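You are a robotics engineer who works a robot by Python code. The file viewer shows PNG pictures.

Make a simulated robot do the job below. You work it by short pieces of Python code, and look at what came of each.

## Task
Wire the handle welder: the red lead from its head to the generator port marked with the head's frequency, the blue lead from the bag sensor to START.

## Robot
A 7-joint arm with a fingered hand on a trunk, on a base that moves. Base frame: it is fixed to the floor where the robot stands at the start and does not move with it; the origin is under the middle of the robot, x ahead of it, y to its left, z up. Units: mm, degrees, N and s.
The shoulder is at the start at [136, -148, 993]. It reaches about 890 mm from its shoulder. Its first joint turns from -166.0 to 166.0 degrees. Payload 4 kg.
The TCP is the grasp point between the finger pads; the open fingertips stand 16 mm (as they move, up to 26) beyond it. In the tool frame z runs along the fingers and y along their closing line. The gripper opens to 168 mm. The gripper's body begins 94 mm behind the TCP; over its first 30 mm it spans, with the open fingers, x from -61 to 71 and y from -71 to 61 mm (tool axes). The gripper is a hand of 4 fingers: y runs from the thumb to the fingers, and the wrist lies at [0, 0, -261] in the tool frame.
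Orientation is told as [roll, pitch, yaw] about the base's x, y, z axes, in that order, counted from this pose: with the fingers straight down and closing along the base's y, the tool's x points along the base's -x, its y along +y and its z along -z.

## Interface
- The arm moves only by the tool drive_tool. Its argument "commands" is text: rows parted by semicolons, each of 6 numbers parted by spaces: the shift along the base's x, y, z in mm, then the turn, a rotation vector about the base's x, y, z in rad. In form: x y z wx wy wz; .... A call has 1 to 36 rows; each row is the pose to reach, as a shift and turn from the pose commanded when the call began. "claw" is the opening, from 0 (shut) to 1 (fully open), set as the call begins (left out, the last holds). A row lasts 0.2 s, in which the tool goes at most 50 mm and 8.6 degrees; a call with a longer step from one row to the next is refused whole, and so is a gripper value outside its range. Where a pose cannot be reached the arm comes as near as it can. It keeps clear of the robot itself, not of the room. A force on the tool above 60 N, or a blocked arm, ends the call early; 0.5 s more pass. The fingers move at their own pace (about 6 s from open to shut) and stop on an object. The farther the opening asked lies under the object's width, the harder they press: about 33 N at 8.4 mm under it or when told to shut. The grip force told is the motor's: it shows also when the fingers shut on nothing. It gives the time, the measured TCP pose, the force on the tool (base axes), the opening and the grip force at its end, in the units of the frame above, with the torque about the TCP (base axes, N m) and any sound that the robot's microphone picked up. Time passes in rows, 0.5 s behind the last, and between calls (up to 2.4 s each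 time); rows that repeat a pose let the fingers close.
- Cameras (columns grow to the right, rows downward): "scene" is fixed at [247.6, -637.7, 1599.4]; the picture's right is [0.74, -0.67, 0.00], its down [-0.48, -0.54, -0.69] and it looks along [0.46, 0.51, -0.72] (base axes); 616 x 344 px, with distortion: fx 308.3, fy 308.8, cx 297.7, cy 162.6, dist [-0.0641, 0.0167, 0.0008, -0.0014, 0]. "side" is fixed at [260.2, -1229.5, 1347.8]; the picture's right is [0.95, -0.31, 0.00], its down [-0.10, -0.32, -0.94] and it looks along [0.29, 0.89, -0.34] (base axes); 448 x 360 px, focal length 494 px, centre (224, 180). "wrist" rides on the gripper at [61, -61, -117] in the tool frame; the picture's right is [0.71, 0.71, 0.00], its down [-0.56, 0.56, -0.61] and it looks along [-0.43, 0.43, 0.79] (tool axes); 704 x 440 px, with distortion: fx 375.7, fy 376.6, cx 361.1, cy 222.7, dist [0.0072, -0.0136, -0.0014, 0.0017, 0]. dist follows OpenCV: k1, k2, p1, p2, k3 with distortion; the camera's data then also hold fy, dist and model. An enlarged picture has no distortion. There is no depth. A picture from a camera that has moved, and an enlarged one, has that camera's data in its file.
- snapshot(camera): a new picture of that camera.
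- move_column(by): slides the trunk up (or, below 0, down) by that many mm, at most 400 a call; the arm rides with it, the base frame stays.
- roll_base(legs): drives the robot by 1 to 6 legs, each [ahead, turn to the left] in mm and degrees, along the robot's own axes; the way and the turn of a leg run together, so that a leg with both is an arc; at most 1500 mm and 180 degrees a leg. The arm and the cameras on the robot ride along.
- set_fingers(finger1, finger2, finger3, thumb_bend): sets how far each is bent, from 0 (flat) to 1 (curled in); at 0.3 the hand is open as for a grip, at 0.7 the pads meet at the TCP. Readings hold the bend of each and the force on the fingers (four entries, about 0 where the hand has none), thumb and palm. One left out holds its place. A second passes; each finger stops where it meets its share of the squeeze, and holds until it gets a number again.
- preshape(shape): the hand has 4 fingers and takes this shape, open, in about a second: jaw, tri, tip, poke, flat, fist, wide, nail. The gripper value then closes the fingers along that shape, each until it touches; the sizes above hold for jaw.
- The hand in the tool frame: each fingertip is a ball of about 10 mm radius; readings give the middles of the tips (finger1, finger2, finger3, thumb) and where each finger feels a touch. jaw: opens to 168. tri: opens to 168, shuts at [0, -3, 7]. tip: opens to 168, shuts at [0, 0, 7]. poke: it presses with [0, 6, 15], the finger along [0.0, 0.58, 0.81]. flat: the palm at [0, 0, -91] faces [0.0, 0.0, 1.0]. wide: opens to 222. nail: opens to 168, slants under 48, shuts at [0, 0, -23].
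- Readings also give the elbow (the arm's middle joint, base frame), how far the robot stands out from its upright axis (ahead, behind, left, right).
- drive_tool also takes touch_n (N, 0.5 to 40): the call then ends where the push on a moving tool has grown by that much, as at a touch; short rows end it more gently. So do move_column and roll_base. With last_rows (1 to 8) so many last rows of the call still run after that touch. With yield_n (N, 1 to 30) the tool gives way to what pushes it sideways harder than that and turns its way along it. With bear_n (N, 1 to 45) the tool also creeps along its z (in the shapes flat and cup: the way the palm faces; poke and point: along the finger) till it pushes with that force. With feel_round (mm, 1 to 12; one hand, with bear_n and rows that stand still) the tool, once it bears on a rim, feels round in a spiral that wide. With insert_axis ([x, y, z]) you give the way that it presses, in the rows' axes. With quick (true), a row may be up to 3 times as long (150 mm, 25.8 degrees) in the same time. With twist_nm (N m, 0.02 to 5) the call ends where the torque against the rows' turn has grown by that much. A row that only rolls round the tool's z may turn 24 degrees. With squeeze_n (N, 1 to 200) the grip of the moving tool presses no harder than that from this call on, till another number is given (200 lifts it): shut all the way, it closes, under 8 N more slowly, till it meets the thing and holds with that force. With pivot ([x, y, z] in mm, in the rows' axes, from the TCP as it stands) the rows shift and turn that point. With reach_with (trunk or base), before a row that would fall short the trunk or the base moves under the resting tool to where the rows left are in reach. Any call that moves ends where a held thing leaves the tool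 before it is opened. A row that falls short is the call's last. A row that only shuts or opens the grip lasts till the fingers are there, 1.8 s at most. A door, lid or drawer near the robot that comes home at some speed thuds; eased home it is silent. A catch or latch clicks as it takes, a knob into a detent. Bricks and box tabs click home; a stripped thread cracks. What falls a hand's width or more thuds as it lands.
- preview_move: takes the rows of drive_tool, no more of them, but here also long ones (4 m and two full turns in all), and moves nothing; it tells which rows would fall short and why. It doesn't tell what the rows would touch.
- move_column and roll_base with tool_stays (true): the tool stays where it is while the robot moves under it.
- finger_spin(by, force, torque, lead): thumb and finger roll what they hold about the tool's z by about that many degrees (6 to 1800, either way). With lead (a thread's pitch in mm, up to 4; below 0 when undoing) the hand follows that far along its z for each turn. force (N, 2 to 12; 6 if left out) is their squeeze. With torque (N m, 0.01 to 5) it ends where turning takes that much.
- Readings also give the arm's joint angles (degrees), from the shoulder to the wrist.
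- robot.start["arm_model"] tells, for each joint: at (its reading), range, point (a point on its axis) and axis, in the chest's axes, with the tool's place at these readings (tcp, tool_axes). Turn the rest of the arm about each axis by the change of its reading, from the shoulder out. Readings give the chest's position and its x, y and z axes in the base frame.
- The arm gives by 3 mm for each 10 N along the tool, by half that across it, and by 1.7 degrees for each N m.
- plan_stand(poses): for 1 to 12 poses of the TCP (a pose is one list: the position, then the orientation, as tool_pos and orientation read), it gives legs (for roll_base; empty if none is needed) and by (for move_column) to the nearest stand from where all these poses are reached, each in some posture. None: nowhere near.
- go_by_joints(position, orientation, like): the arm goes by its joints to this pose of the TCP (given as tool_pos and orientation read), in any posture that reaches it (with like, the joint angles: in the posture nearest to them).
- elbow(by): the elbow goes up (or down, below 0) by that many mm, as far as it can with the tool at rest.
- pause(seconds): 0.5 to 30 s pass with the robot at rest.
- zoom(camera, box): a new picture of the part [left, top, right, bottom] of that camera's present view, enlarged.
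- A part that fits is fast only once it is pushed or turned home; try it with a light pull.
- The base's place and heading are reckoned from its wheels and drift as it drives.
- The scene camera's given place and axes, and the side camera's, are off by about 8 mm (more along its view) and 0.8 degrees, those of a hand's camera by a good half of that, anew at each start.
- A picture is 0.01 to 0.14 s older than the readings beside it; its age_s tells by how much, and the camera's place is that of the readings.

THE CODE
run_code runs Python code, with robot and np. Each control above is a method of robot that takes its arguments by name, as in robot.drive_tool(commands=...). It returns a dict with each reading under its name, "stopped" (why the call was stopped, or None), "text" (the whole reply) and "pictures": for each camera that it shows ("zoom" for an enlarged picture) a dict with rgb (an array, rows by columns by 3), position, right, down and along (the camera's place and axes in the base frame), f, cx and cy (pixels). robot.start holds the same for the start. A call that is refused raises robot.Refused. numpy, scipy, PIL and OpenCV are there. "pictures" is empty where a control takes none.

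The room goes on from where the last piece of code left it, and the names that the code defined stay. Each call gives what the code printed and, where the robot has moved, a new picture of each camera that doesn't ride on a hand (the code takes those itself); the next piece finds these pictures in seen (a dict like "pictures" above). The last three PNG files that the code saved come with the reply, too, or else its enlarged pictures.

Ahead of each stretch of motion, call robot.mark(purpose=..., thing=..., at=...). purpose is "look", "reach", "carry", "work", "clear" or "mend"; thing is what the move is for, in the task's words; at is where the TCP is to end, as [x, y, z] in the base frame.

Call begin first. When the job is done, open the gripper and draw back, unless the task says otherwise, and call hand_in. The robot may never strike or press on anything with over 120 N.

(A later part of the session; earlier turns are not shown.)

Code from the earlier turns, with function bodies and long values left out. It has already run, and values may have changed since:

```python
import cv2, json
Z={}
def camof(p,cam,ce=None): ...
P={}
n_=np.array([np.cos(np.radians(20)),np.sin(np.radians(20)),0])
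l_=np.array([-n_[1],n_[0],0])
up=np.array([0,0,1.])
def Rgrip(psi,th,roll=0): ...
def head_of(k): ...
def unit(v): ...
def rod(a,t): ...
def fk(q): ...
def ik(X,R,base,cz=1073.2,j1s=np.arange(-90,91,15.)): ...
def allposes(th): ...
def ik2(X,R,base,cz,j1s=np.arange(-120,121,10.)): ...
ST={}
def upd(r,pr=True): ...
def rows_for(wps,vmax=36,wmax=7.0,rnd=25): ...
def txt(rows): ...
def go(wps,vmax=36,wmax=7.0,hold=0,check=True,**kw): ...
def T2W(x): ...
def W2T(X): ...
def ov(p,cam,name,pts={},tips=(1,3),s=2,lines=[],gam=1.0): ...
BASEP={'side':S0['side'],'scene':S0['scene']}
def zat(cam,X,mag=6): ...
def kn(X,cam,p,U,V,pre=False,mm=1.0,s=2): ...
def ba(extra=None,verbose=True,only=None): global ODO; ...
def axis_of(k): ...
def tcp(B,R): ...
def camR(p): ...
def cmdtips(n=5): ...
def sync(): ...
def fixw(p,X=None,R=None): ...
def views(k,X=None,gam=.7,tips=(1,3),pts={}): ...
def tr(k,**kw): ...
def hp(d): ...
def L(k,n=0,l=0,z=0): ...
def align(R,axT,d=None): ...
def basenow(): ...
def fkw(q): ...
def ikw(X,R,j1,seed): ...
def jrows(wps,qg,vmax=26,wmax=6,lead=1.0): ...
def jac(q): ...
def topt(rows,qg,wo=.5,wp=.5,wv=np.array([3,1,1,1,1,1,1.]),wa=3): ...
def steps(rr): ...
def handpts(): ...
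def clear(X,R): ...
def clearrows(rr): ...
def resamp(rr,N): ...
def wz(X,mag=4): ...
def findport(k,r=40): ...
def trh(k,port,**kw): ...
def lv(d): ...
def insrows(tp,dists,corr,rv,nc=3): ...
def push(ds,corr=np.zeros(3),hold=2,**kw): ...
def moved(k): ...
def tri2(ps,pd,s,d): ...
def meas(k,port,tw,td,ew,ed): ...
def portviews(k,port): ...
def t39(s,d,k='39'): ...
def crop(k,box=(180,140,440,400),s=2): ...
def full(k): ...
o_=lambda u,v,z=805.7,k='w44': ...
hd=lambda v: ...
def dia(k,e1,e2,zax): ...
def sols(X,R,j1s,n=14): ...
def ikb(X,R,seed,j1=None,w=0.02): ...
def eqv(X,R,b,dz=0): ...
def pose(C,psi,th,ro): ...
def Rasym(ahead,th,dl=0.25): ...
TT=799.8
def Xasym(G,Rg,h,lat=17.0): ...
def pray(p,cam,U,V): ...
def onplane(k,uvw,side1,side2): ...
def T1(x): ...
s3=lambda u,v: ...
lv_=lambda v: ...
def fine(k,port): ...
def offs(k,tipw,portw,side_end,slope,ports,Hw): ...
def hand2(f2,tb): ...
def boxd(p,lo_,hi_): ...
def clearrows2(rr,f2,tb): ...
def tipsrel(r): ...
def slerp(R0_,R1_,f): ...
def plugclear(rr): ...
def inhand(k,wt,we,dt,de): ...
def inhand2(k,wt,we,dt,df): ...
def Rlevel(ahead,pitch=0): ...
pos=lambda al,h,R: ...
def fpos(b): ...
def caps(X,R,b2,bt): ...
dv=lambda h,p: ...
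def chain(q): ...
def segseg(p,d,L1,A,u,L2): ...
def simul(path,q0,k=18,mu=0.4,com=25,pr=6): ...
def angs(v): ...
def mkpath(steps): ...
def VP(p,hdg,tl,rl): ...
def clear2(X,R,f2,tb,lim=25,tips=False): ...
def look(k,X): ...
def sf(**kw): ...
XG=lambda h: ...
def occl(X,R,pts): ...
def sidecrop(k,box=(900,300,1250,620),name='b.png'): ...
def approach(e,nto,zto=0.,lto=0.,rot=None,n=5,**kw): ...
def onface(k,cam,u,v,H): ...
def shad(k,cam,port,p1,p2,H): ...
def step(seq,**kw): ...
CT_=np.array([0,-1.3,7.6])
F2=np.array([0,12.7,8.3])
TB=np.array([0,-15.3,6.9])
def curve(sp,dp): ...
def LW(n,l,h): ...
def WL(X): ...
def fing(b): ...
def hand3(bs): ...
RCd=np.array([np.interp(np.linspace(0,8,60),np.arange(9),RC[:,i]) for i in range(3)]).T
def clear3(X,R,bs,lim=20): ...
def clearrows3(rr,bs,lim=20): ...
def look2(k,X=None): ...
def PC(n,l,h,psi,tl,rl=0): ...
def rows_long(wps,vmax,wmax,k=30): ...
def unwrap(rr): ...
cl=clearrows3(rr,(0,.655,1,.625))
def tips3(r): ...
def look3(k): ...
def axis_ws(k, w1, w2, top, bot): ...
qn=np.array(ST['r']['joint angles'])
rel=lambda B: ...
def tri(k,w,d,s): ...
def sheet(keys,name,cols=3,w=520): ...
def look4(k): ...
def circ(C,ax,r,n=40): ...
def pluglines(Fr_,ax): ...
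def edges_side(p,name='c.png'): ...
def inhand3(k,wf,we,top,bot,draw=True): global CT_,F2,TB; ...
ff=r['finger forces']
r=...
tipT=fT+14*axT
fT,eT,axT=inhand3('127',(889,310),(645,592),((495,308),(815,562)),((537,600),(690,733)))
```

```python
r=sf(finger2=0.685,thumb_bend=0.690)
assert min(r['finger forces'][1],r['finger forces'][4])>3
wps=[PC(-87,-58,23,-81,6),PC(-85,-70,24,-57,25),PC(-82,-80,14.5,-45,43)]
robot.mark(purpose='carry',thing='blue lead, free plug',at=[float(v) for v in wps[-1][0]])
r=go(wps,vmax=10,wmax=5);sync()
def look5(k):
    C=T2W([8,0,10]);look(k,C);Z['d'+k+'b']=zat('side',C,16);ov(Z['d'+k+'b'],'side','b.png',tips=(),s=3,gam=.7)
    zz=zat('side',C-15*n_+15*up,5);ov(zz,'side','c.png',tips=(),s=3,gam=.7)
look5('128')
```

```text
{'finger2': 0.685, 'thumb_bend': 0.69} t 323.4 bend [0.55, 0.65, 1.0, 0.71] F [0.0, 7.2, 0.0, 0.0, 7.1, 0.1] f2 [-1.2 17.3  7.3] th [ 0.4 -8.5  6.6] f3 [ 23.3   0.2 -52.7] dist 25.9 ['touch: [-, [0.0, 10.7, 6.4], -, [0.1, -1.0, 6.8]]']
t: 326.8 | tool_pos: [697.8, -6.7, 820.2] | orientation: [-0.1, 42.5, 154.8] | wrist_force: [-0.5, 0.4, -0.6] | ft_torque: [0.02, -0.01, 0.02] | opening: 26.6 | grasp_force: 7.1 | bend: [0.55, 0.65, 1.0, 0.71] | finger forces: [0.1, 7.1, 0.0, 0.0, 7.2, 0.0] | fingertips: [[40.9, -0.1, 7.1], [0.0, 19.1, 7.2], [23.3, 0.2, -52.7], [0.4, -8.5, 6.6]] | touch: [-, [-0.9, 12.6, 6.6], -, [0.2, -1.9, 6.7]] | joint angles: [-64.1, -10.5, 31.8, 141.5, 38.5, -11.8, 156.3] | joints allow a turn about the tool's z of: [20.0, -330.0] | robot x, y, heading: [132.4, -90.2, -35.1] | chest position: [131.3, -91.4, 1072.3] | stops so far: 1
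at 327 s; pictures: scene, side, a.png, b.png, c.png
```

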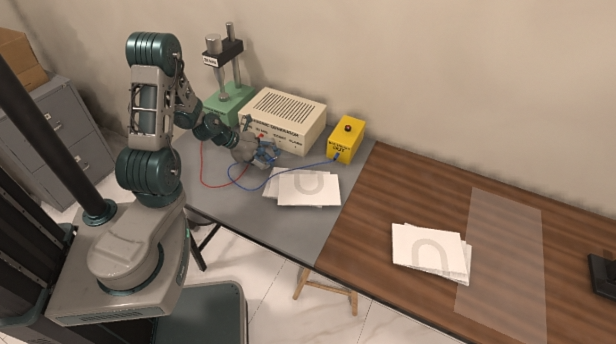

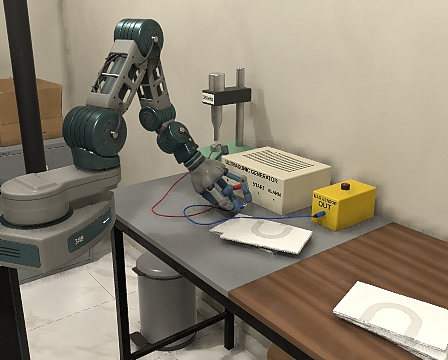

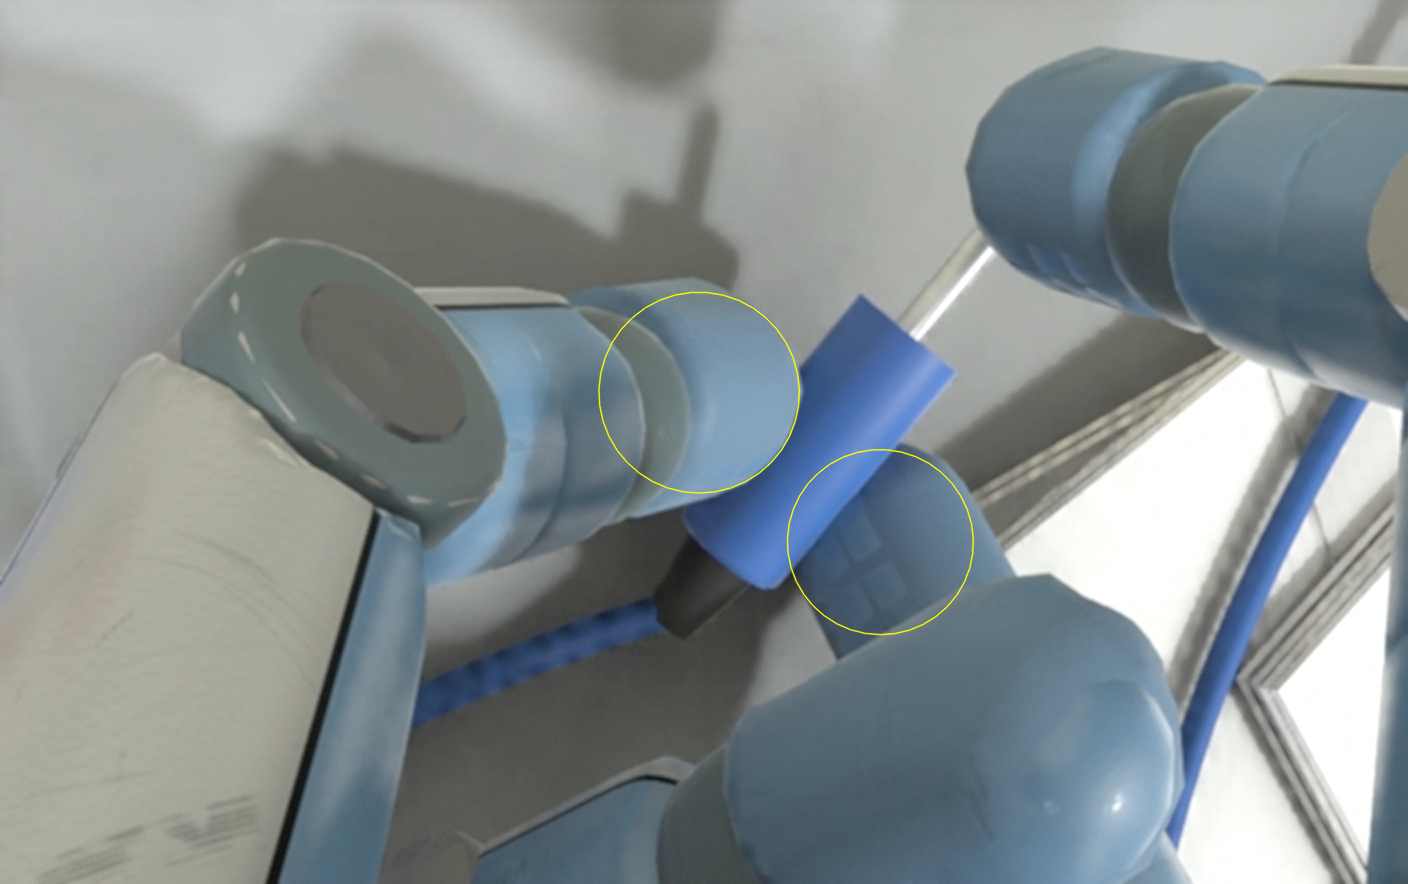

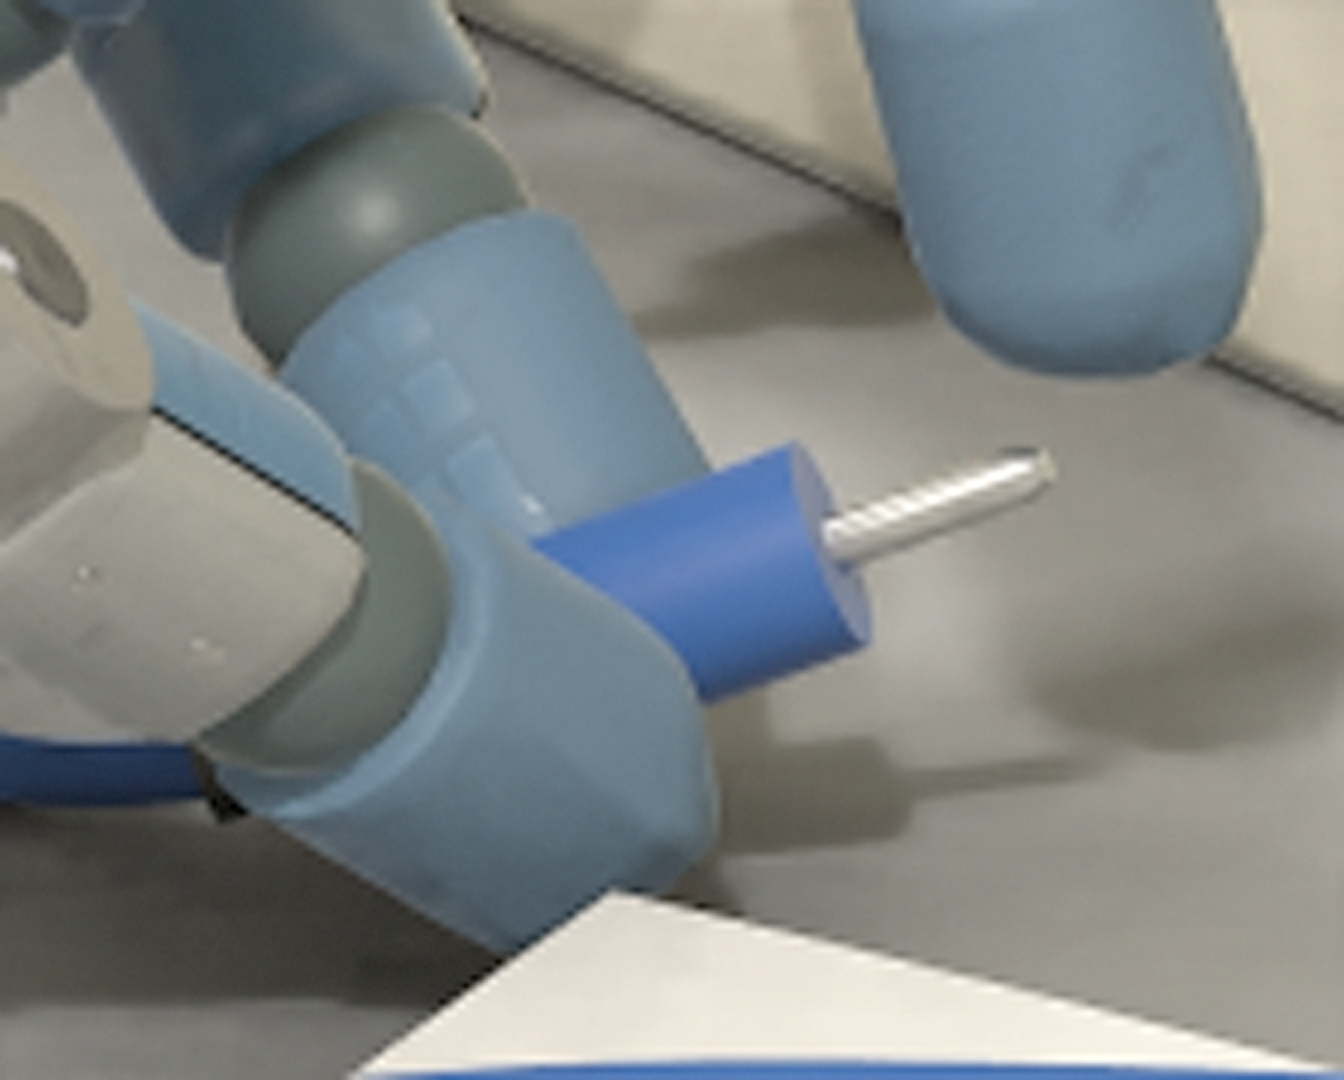

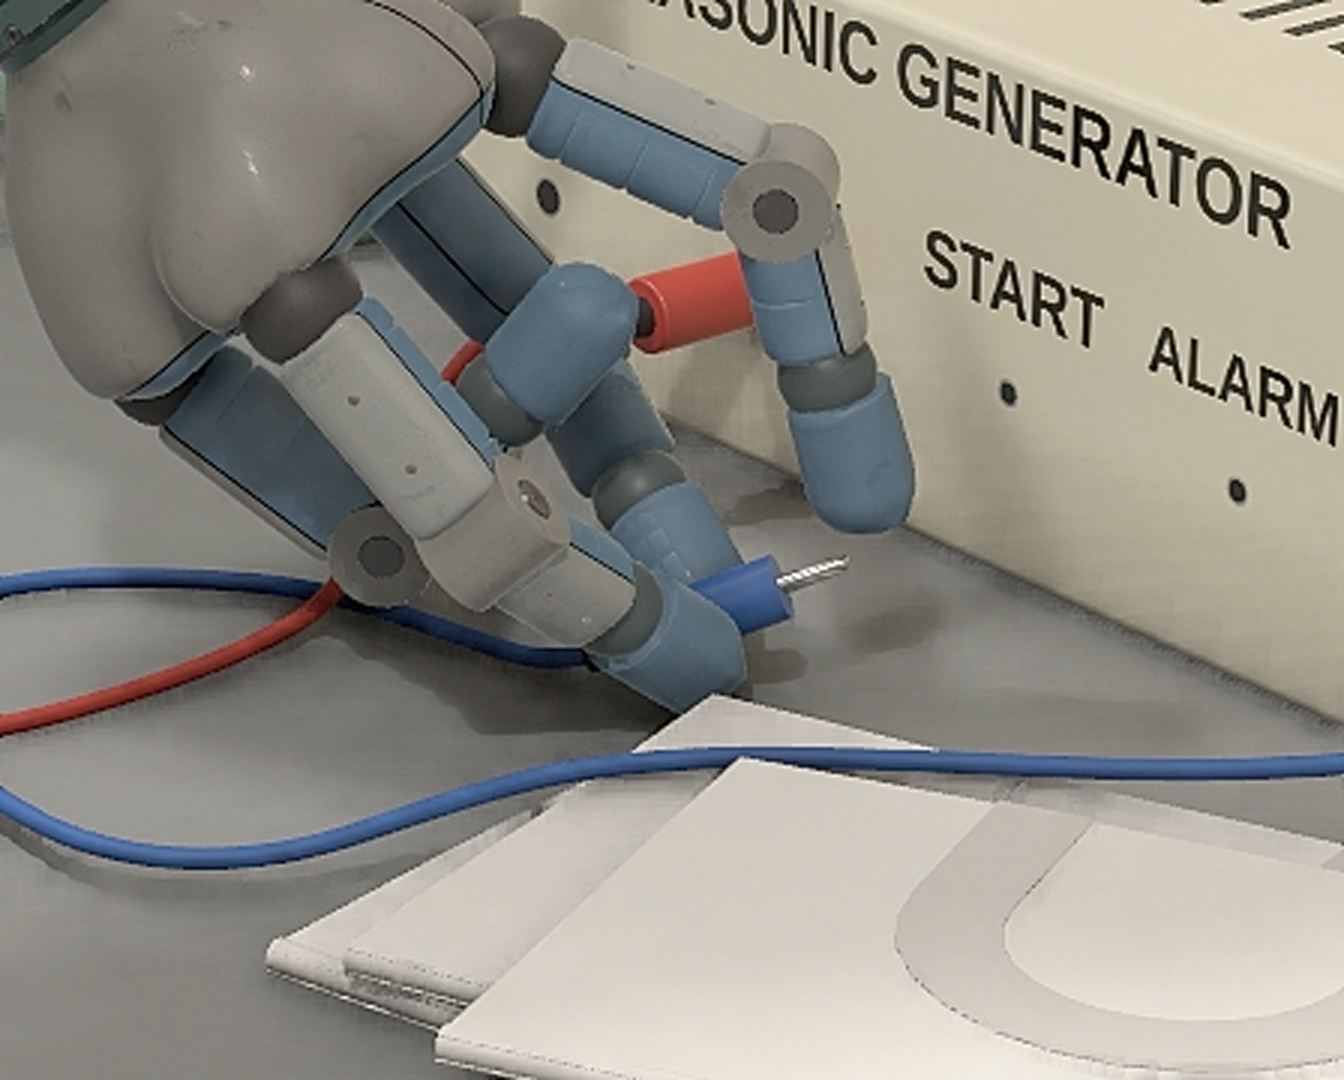

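```python
fT,eT,axT=inhand3('128',(909,333),(672,617),((540,541),(790,443)),((708,701),(865,645)),draw=False)
r=sf(finger1=0.0);print(r['fingertips'])
look5('129')
```

```text
128 len 38.8 pitch 23.6 head -21.8 axT [ 0.94 -0.05  0.32] theta 18.9 s 18.5 out -0.3 side 1.2 front h 22.6
{'finger1': 0.0} t 328.2 bend [0.27, 0.61, 1.0, 0.72] F [0.0, 5.4, 0.0, 0.1, 5.1, 0.0] f2 [-0.3 26.4 10.3] th [0.6 0.5 2.1] f3 [ 23.3   0.2 -52.7] dist 27.2 ['touch: [-, [-0.8, 21.0, 7.9], -, [0.6, 7.8, 5.0]]']
[[97.4, 0.1, 0.9], [-0.3, 26.4, 10.3], [23.3, 0.2, -52.7], [0.6, 0.5, 2.1]]
at 328 s; pictures: scene, side, a.png, b.png, c.png
```

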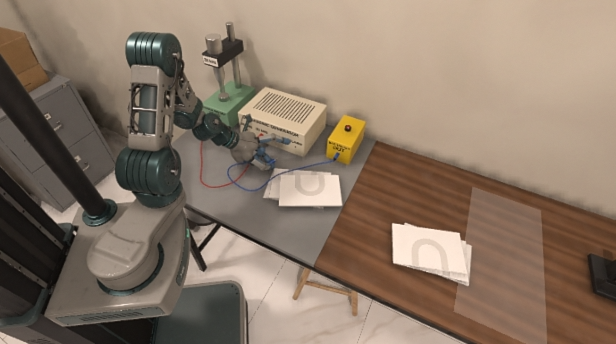

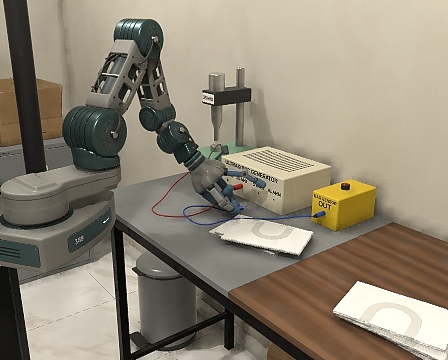

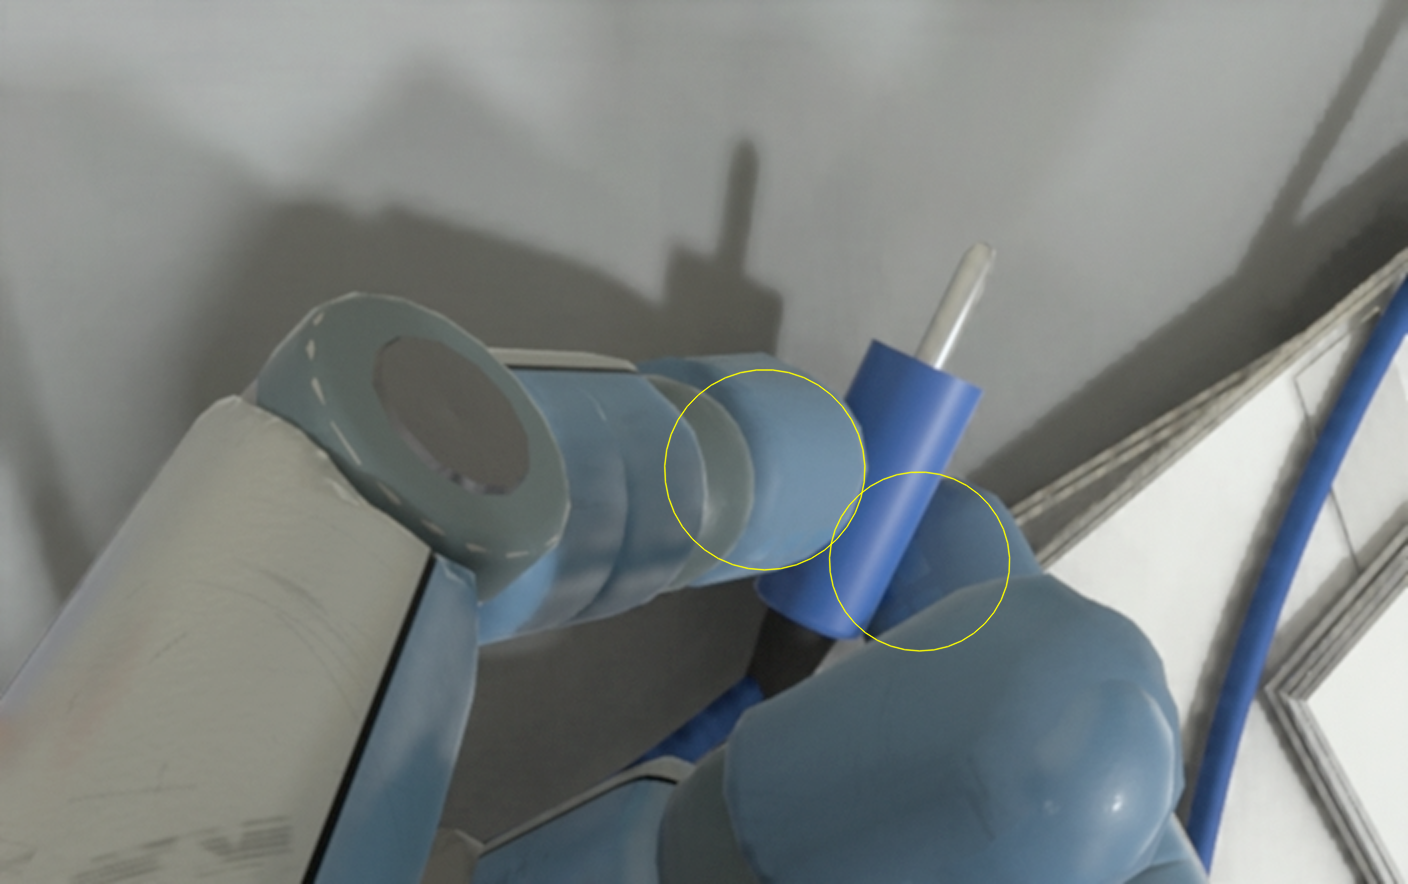

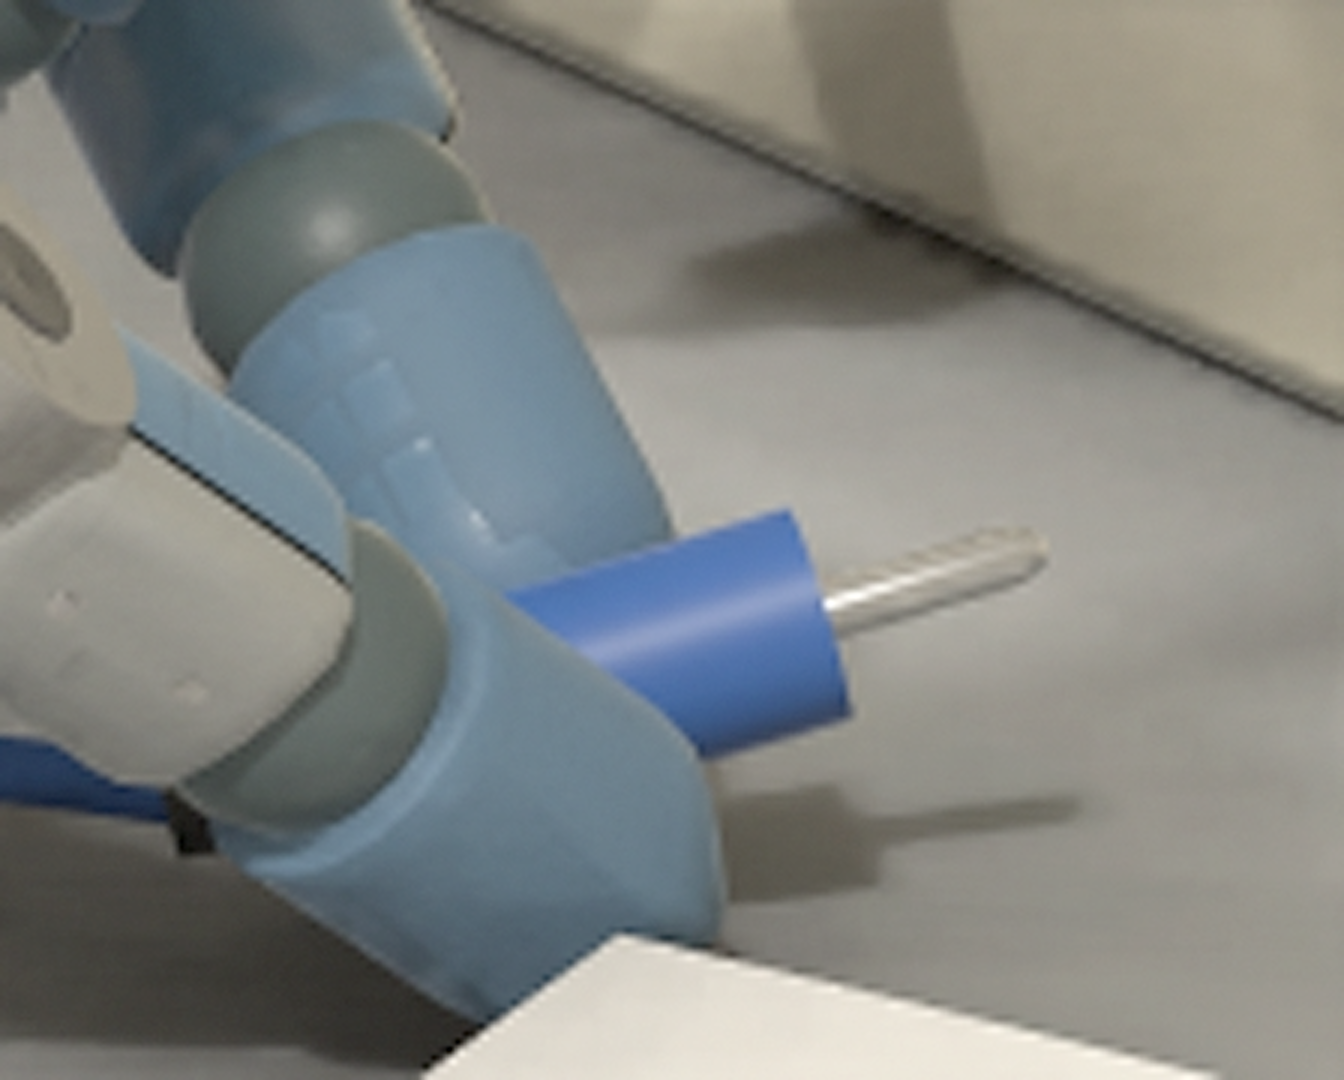

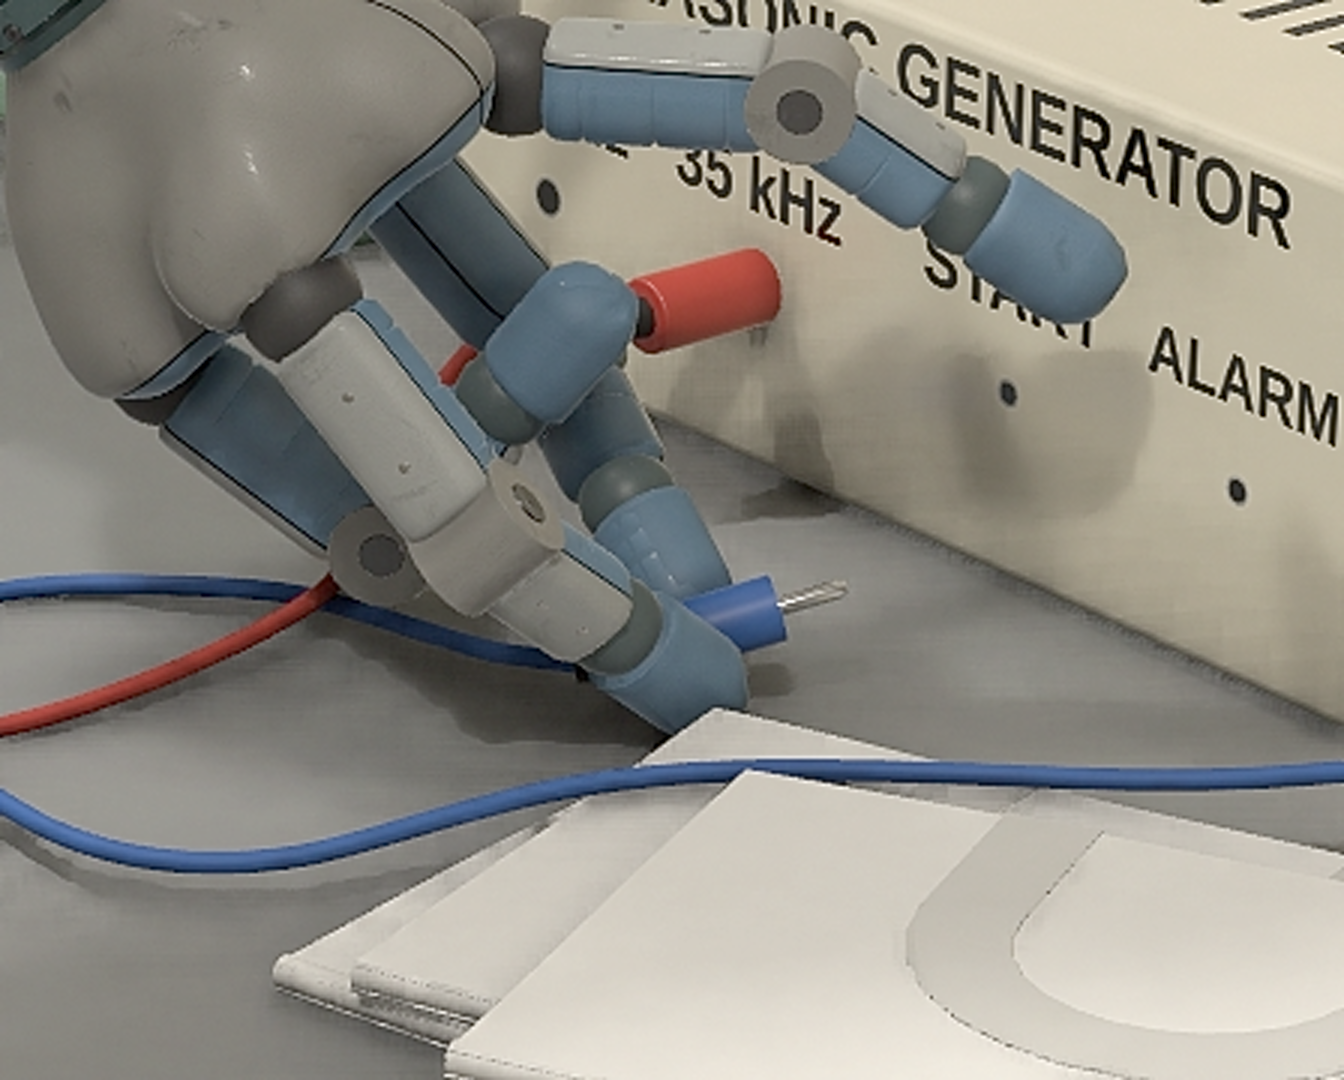

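```python
fT,eT,axT=inhand3('129',(928,365),(778,690),((512,593),(790,512)),((703,758),(850,715)),draw=False)
p0=robot.start['pictures']['scene'];p1=robot.snapshot(camera='scene')['pictures']['scene']
box=(250,155,355,220)
ims=[cv2.resize(np.asarray(p['rgb'])[box[1]:box[3],box[0]:box[2],::-1],None,fx=8,fy=8,interpolation=cv2.INTER_CUBIC) for p in (p0,p1)]
cv2.imwrite('a.png',np.hstack(ims))
print([k for k in Z if k[0] not in 'wdsf' or not k[1].isdigit()][:60])
print(ST['r']['text'])
```

```text
129 len 38.2 pitch 13.9 head -8.9 axT [ 0.85 -0.27  0.45] theta 28.1 s 18.2 out -0.6 side 1.9 front h 20.2
['w_gen', 'w_red', 'w_blue', 's_gen', 's_sen', 's_blue', 's_red', 'd_gen', 'd_sen', 'd_blue', 'd_red', 'w_head', 'd_hand', 's_hand', 'r1s', 'r1d', 'dd', 'dchk', 'wf64', 'dpap', 'spap', 'db1', 'dpap2', 'spap2', 'wf79', 'sb1', 'db1z', 'sb1z', 'v113']
t: 328.2
tool_pos: [698.9, -6.4, 821.1]
orientation: [-0.1, 42.5, 154.8]
wrist_force: [-0.8, 0.6, 0.1]
mean force: [-0.01, -0.28, 0.09]
ft_torque: [-0.02, -0.01, -0.05]
opening: 82.2
grasp_force: 5.2
shape: fingers
bend: [0.27, 0.61, 1.0, 0.72]
finger forces: [0.0, 5.4, 0.0, 0.1, 5.1, 0.0]
fingertips: [[97.4, 0.1, 0.9], [-0.3, 26.4, 10.3], [23.3, 0.2, -52.7], [0.6, 0.5, 2.1]]
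touch: [-, [-0.8, 21.0, 7.9], -, [0.6, 7.8, 5.0]]
joint angles: [-64.2, -10.5, 31.8, 141.4, 38.5, -11.7, 156.4]
elbow: [454.8, 62.9, 1277.7]
trunk travel left (down, up): [-557.0, 33.0]
robot x, y, heading: [132.4, -90.2, -35.1]
stands out: [499.0, 255.0, 471.0, 267.0]
chest position: [131.3, -91.2, 1072.3]
chest axes: [[0.817, -0.5766, 0.0], [0.5766, 0.817, -0.0002], [0.0001, 0.0002, 1.0]]
stops so far: 1
at 328 s; pictures: a.png
```

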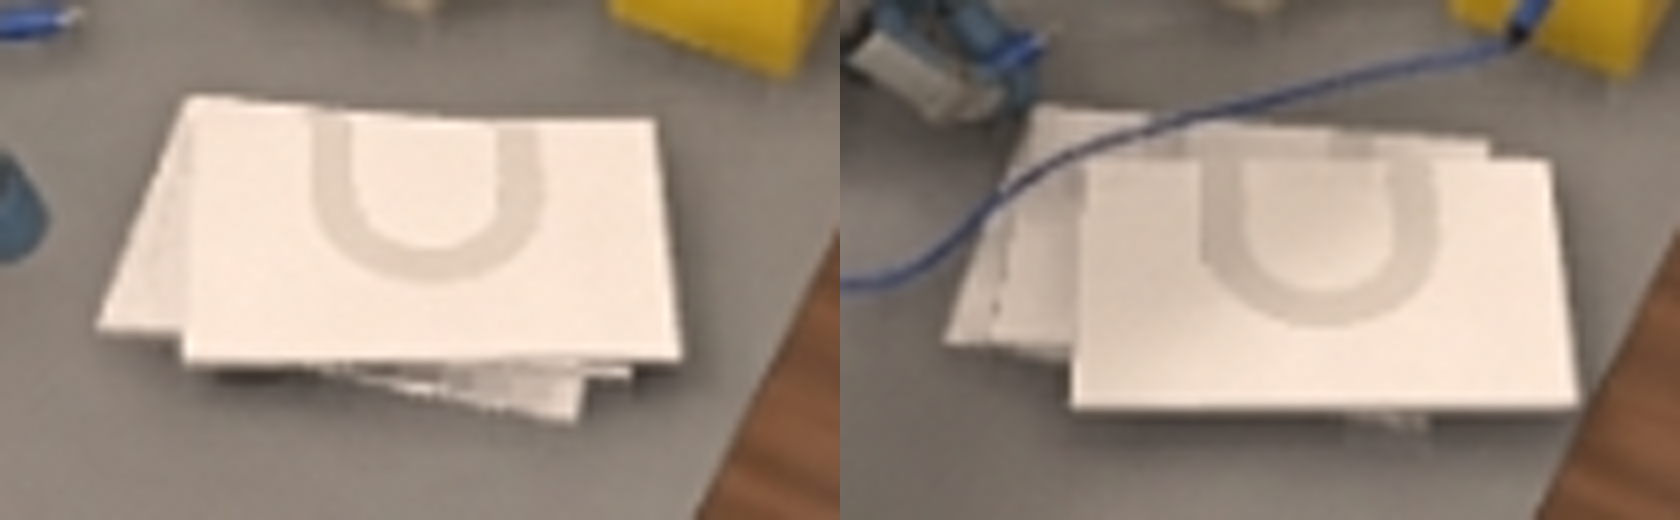

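```python
tipT=fT+14*axT
def Rport(nu,rho):
    f1=np.array([126.8,0,-15.6])-CT_;rad=unit(f1-axT*(f1@axT))
    d_=n_*np.cos(np.radians(nu))+up*np.sin(np.radians(nu));u_=np.cross(d_,l_);u_=u_*np.cos(np.radians(rho))+l_*np.sin(np.radians(rho))
    return np.stack([d_,u_,np.cross(d_,u_)],1)@np.stack([axT,rad,np.cross(axT,rad)],1).T
def los(X,R,bs,tgt,cam='side'):
    hp_,tag=hand3(bs);W=X+hp_[:,:3]@R.T;c=camof(BASEP[cam],cam)[0];d=unit(c-tgt);v=W-tgt;s=v@d
    dd=np.linalg.norm(v-s[:,None]*d,axis=1)-hp_[:,3];dd[s<0]=99;return round(float(dd.min()),1),str(tag[dd.argmin()])
bs=(0,.615,1,.75)
for rho in (-10,0,10,20):
    for nu in (3,7):
        Ri=Rport(nu,rho);Xi=P['start']+2*n_-Ri@tipT
        print(rho,nu,'hd %.0f tilt %.0f roll %.0f'%(hd(Ri[:,0])-20,np.degrees(np.arcsin(Ri[2,0])),np.degrees(np.arctan2(-Ri[2,1],-Ri[2,2]))),clear3(Xi,Ri,bs),los(Xi,Ri,bs,P['start']),los(Xi,Ri,bs,P['start']-8*n_),los(Xi,Ri,bs,P['start'],'scene'))
Ri=Rport(8,5);Xi=P['start']-24*n_+6*up-Ri@tipT
lf=np.cross(up,unit(ST['R'][:,0]*[1,1,0]))
wps=[(ST['X']+9*lf+16*up,ST['R']),(ST['X']+9*lf+36*up,slerp(ST['R'],Ri,.35)),(Xi,Ri)]
rr=rows_for(wps,11,4.5);print(len(rr),np.round(rr[:3,:3],1),robot.preview_move(commands=txt(rr))['text'].split('\n')[0],clearrows3(rr,bs),clearrows3(rr[:5],(.2,.615,1,.75)))
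```

```text
-10 3 hd -16 tilt 31 roll 0 {'gen': (1.1, 'f1tip'), 'redplug': (19.8, 'thhub')} (9.1, 'f2') (3.0, 'f2') (7.3, 'f2')
-10 7 hd -17 tilt 35 roll 2 {'gen': (5.4, 'f1tip'), 'redplug': (17.4, 'thhub'), 'redcord': (19.6, 'thhub')} (10.7, 'f2') (4.7, 'f2') (13.3, 'f2')
0 3 hd -10 tilt 33 roll -11 {'gen': (2.1, 'f1tip'), 'redplug': (7.0, 'thhub'), 'redcord': (9.2, 'thhub')} (9.1, 'f2') (3.1, 'f2') (5.6, 'f2hub')
0 7 hd -11 tilt 37 roll -10 {'gen': (6.4, 'f1tip'), 'redplug': (4.8, 'thhub'), 'redcord': (6.1, 'thhub')} (10.5, 'f2') (4.7, 'f2') (11.6, 'f2hub')
10 3 hd -4 tilt 35 roll -23 {'gen': (0.7, 'f1tip'), 'redplug': (-3.8, 'th'), 'redcord': (0.4, 'thhub')} (9.2, 'f2') (3.1, 'f2') (4.4, 'f2hub')
10 7 hd -4 tilt 39 roll -23 {'gen': (5.1, 'f1'), 'redplug': (-6.3, 'th'), 'redcord': (-2.5, 'th')} (10.4, 'f2') (4.3, 'f2') (9.9, 'f2hub')
20 3 hd 2 tilt 35 roll -35 {'gen': (-3.0, 'f1'), 'redplug': (-16.8, 'th'), 'redcord': (-8.2, 'th')} (9.1, 'f2tip') (3.0, 'f2tip') (9.7, 'f2')
20 7 hd 2 tilt 39 roll -35 {'gen': (0.1, 'f1hub'), 'redplug': (-15.9, 'th'), 'redcord': (-7.4, 'th')} (10.3, 'f2tip') (4.4, 'f2tip') (12.6, 'f2')
11 [[ 0.6  1.3  2.6]
 [ 2.1  4.5  8.9]
 [ 3.7  7.8 17.9]] every row is in reach {'gen': (13.1, 'f1tip', 10), 'bags': (1.7, 'f2tip', 0), 'table': (11.0, 'f2', 0), 'redcord': (8.3, 'thhub', 10), 'redplug': (18.5, 'th', 10)} {'bags': (1.7, 'f2tip', 0), 'table': (11.0, 'f2', 0), 'redcord': (10.8, 'f3hub', 0), 'gen': (9.8, 'f1tip', 4)}
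at 328 s; pictures: scene, side
```

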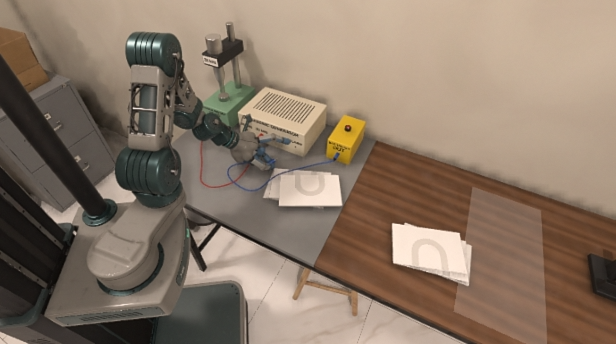

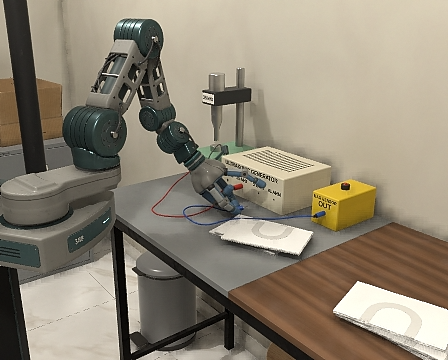

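```python
Ri=Rport(9,-10);Xi=P['start']-20*n_+6*up-Ri@tipT
robot.mark(purpose='carry',thing='blue lead to START',at=[float(v) for v in Xi])
rows=[np.r_[u_*9*lf+v_*up,0,0,0] for u_,v_ in ((.5,6),(.9,15),(1,23),(1,28),(1,30))]
r=upd(robot.drive_tool(commands=txt(rows)));sync()
ft=np.array(r['fingertips'])
ok=r['stopped'] is None and r['bend'][0]<0.03 and abs(ft[3][1]-0.5)<2.5 and min(r['finger forces'][1],r['finger forces'][4])>3
if ok:
    rr=rows_for([(Xi,Ri)],11,4.5);print(clearrows3(rr,bs))
    r=go([(Xi,Ri)],vmax=11,wmax=4.5);sync()
look5('130')
```

```text
t: 329.6 | tool_pos: [700.9, 2.0, 850.8] | orientation: [-0.1, 42.5, 154.8] | wrist_force: [-0.1, 0.5, 0.1] | ft_torque: [-0.01, 0.0, -0.05] | opening: 92.0 | grasp_force: 6.0 | bend: [0.2, 0.61, 1.0, 0.71] | finger forces: [0.0, 5.9, 0.0, 0.0, 5.9, 0.0] | fingertips: [[106.1, 0.2, -4.4], [-0.3, 26.4, 10.3], [23.3, 0.2, -52.7], [0.1, -0.2, 2.2]] | touch: [-, [-1.3, 20.2, 7.1], -, [1.0, 6.4, 5.0]] | joint angles: [-64.6, -10.7, 24.9, 141.3, 38.0, -5.8, 152.4] | joints allow a turn about the tool's z of: [30.0, -330.0] | robot x, y, heading: [132.4, -90.2, -35.1] | chest position: [131.2, -91.3, 1072.2] | stops so far: 1
at 330 s; pictures: scene, side, a.png, b.png, c.png
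```

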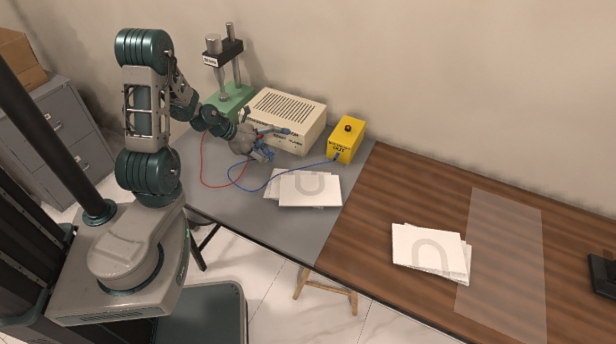

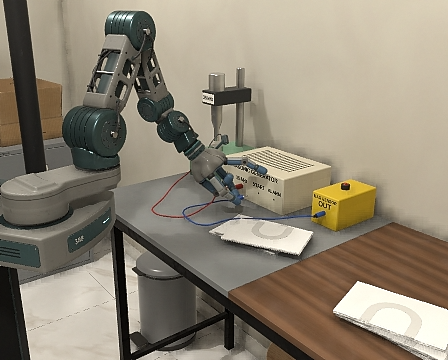

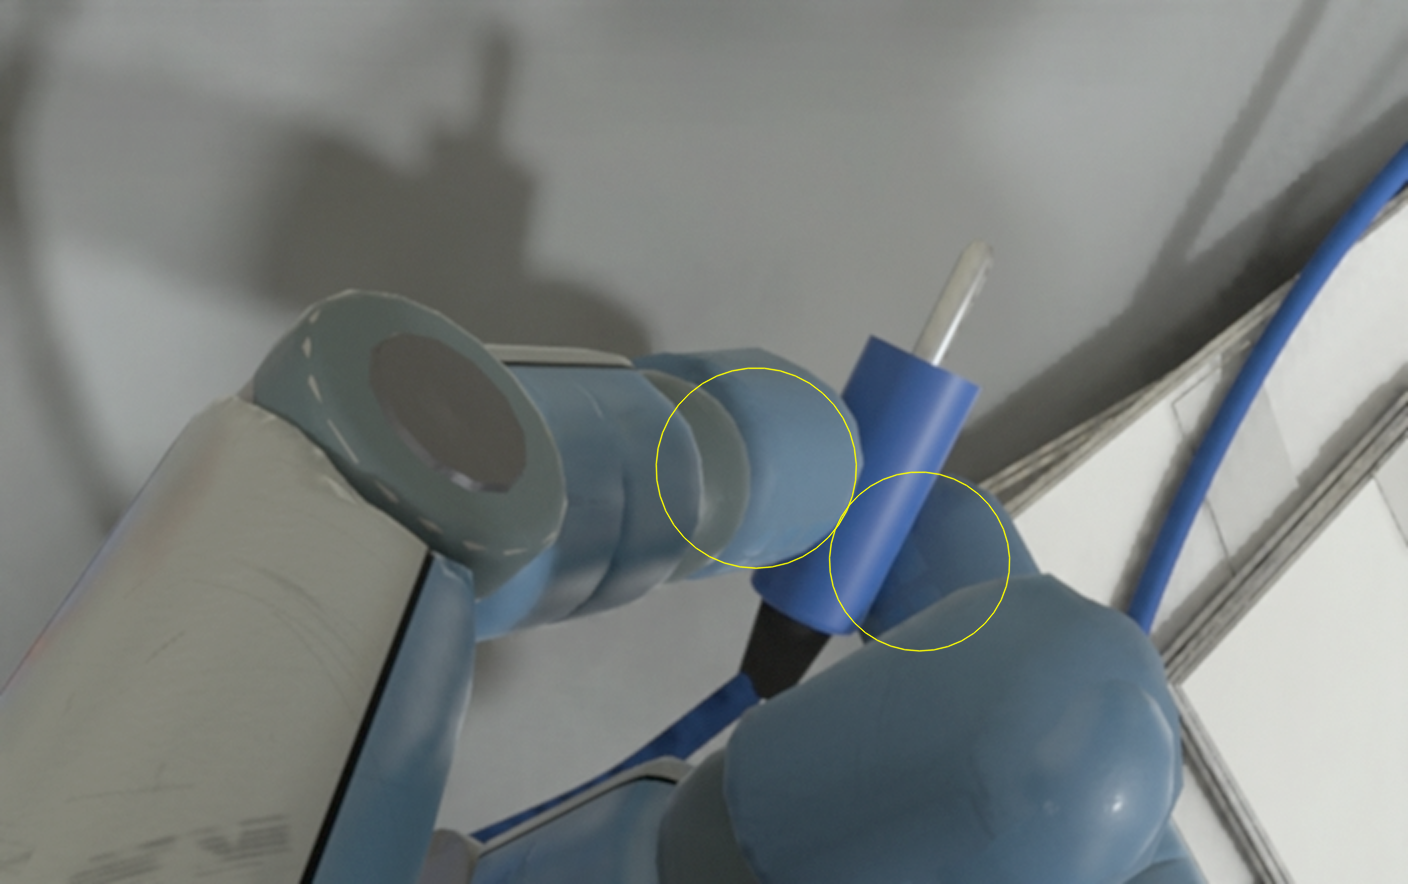

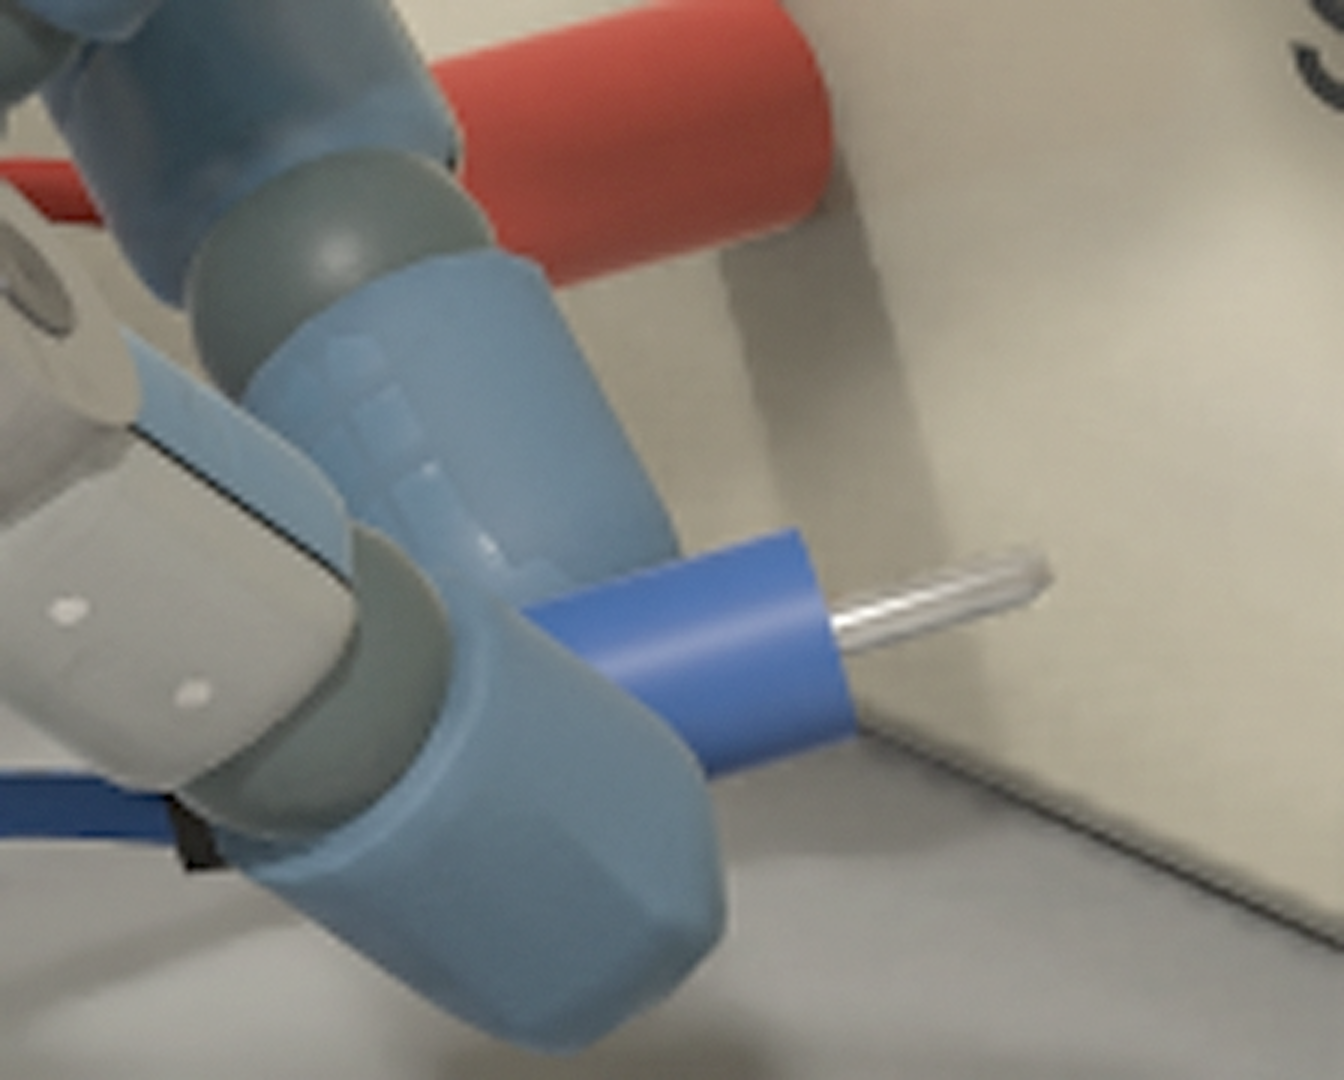

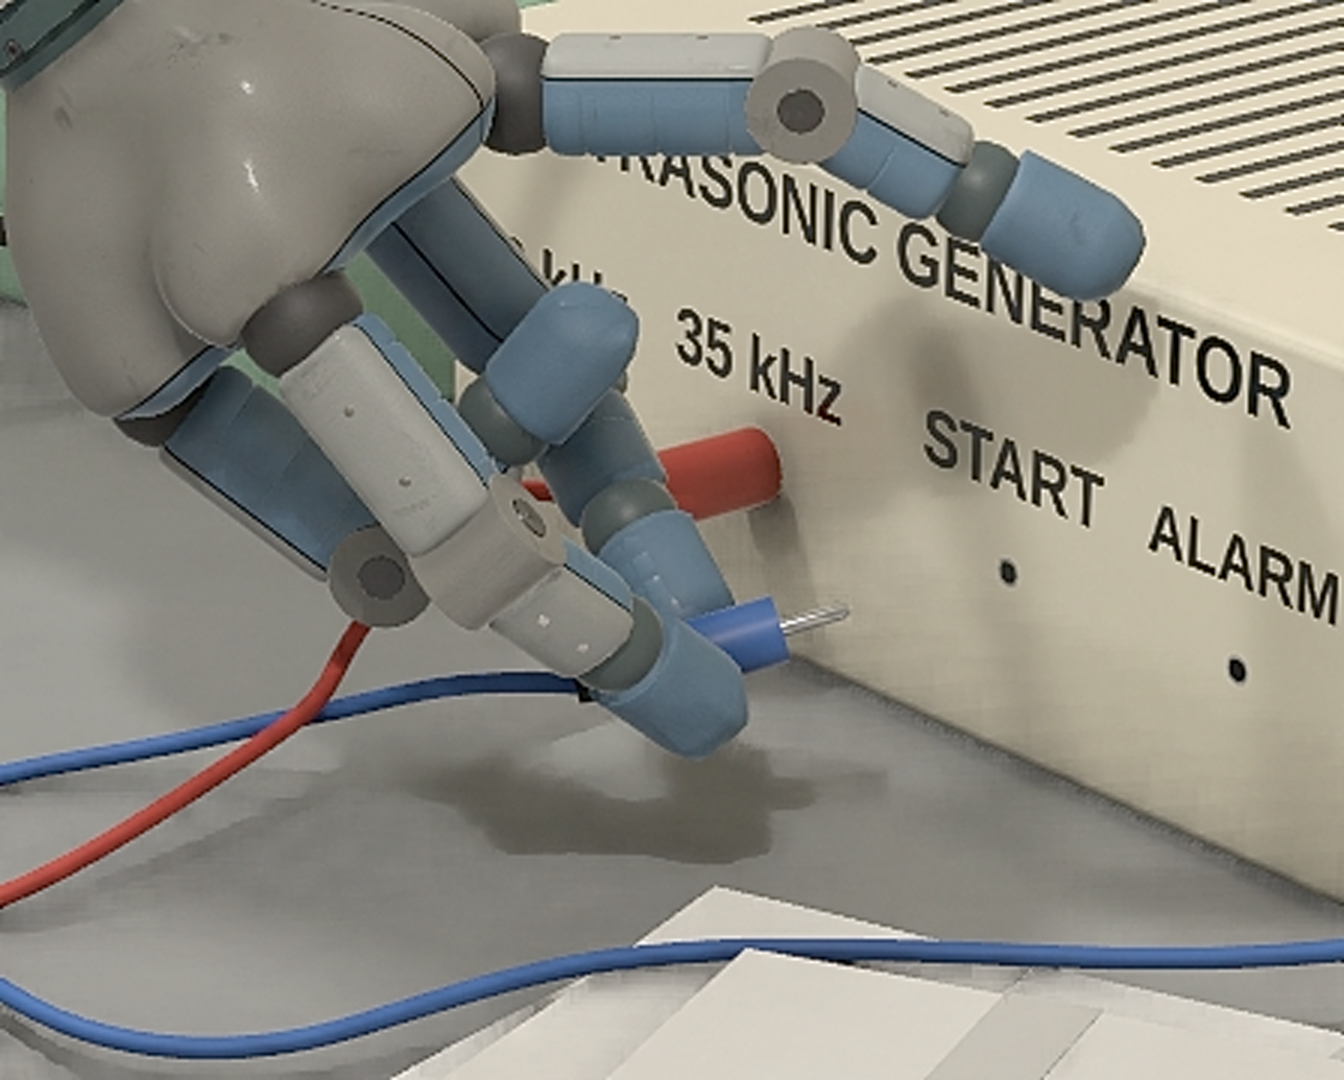

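```python
fT,eT,axT=inhand3('130',(925,361),(768,685),((523,609),(797,529)),((710,779),(857,735)),draw=False);tipT=fT+14*axT
Ri=Rport(10,-10);Xi=P['start']-24*n_+22*up-Ri@tipT
wps=[((ST['X']+Xi)/2+6*up,slerp(ST['R'],Ri,.4)),(Xi,Ri)]
rr=rows_for(wps,11,4.5);cl=clearrows3(rr,(.2,.615,1,.75));print(len(rr),cl,fing(.2));assert cl.get('gen',(99,))[0]>6
r=go(wps,vmax=11,wmax=4.5);sync()
look5('131')
```

```text
130 len 38.7 pitch 14.6 head -9.8 axT [ 0.86 -0.26  0.45] theta 27.4 s 18.6 out 0.5 side 0.9 front h 49.1
9 {'gen': (5.5, 'f1tip', 8)} (np.float64(104.93333333333334), np.float64(-0.5333333333333297), np.float64(89.33333333333333), np.float64(-59.62502149983372))
Traceback (most recent call last):
  File "code240", line 4, in <module>
    rr=rows_for(wps,11,4.5);cl=clearrows3(rr,(.2,.615,1,.75));print(len(rr),cl,fing(.2));assert cl.get('gen',(99,))[0]>6
                                                                                                ^^^^^^^^^^^^^^^^^^^^^^^^
AssertionError
at 330 s; pictures: none, as the robot has not moved
```

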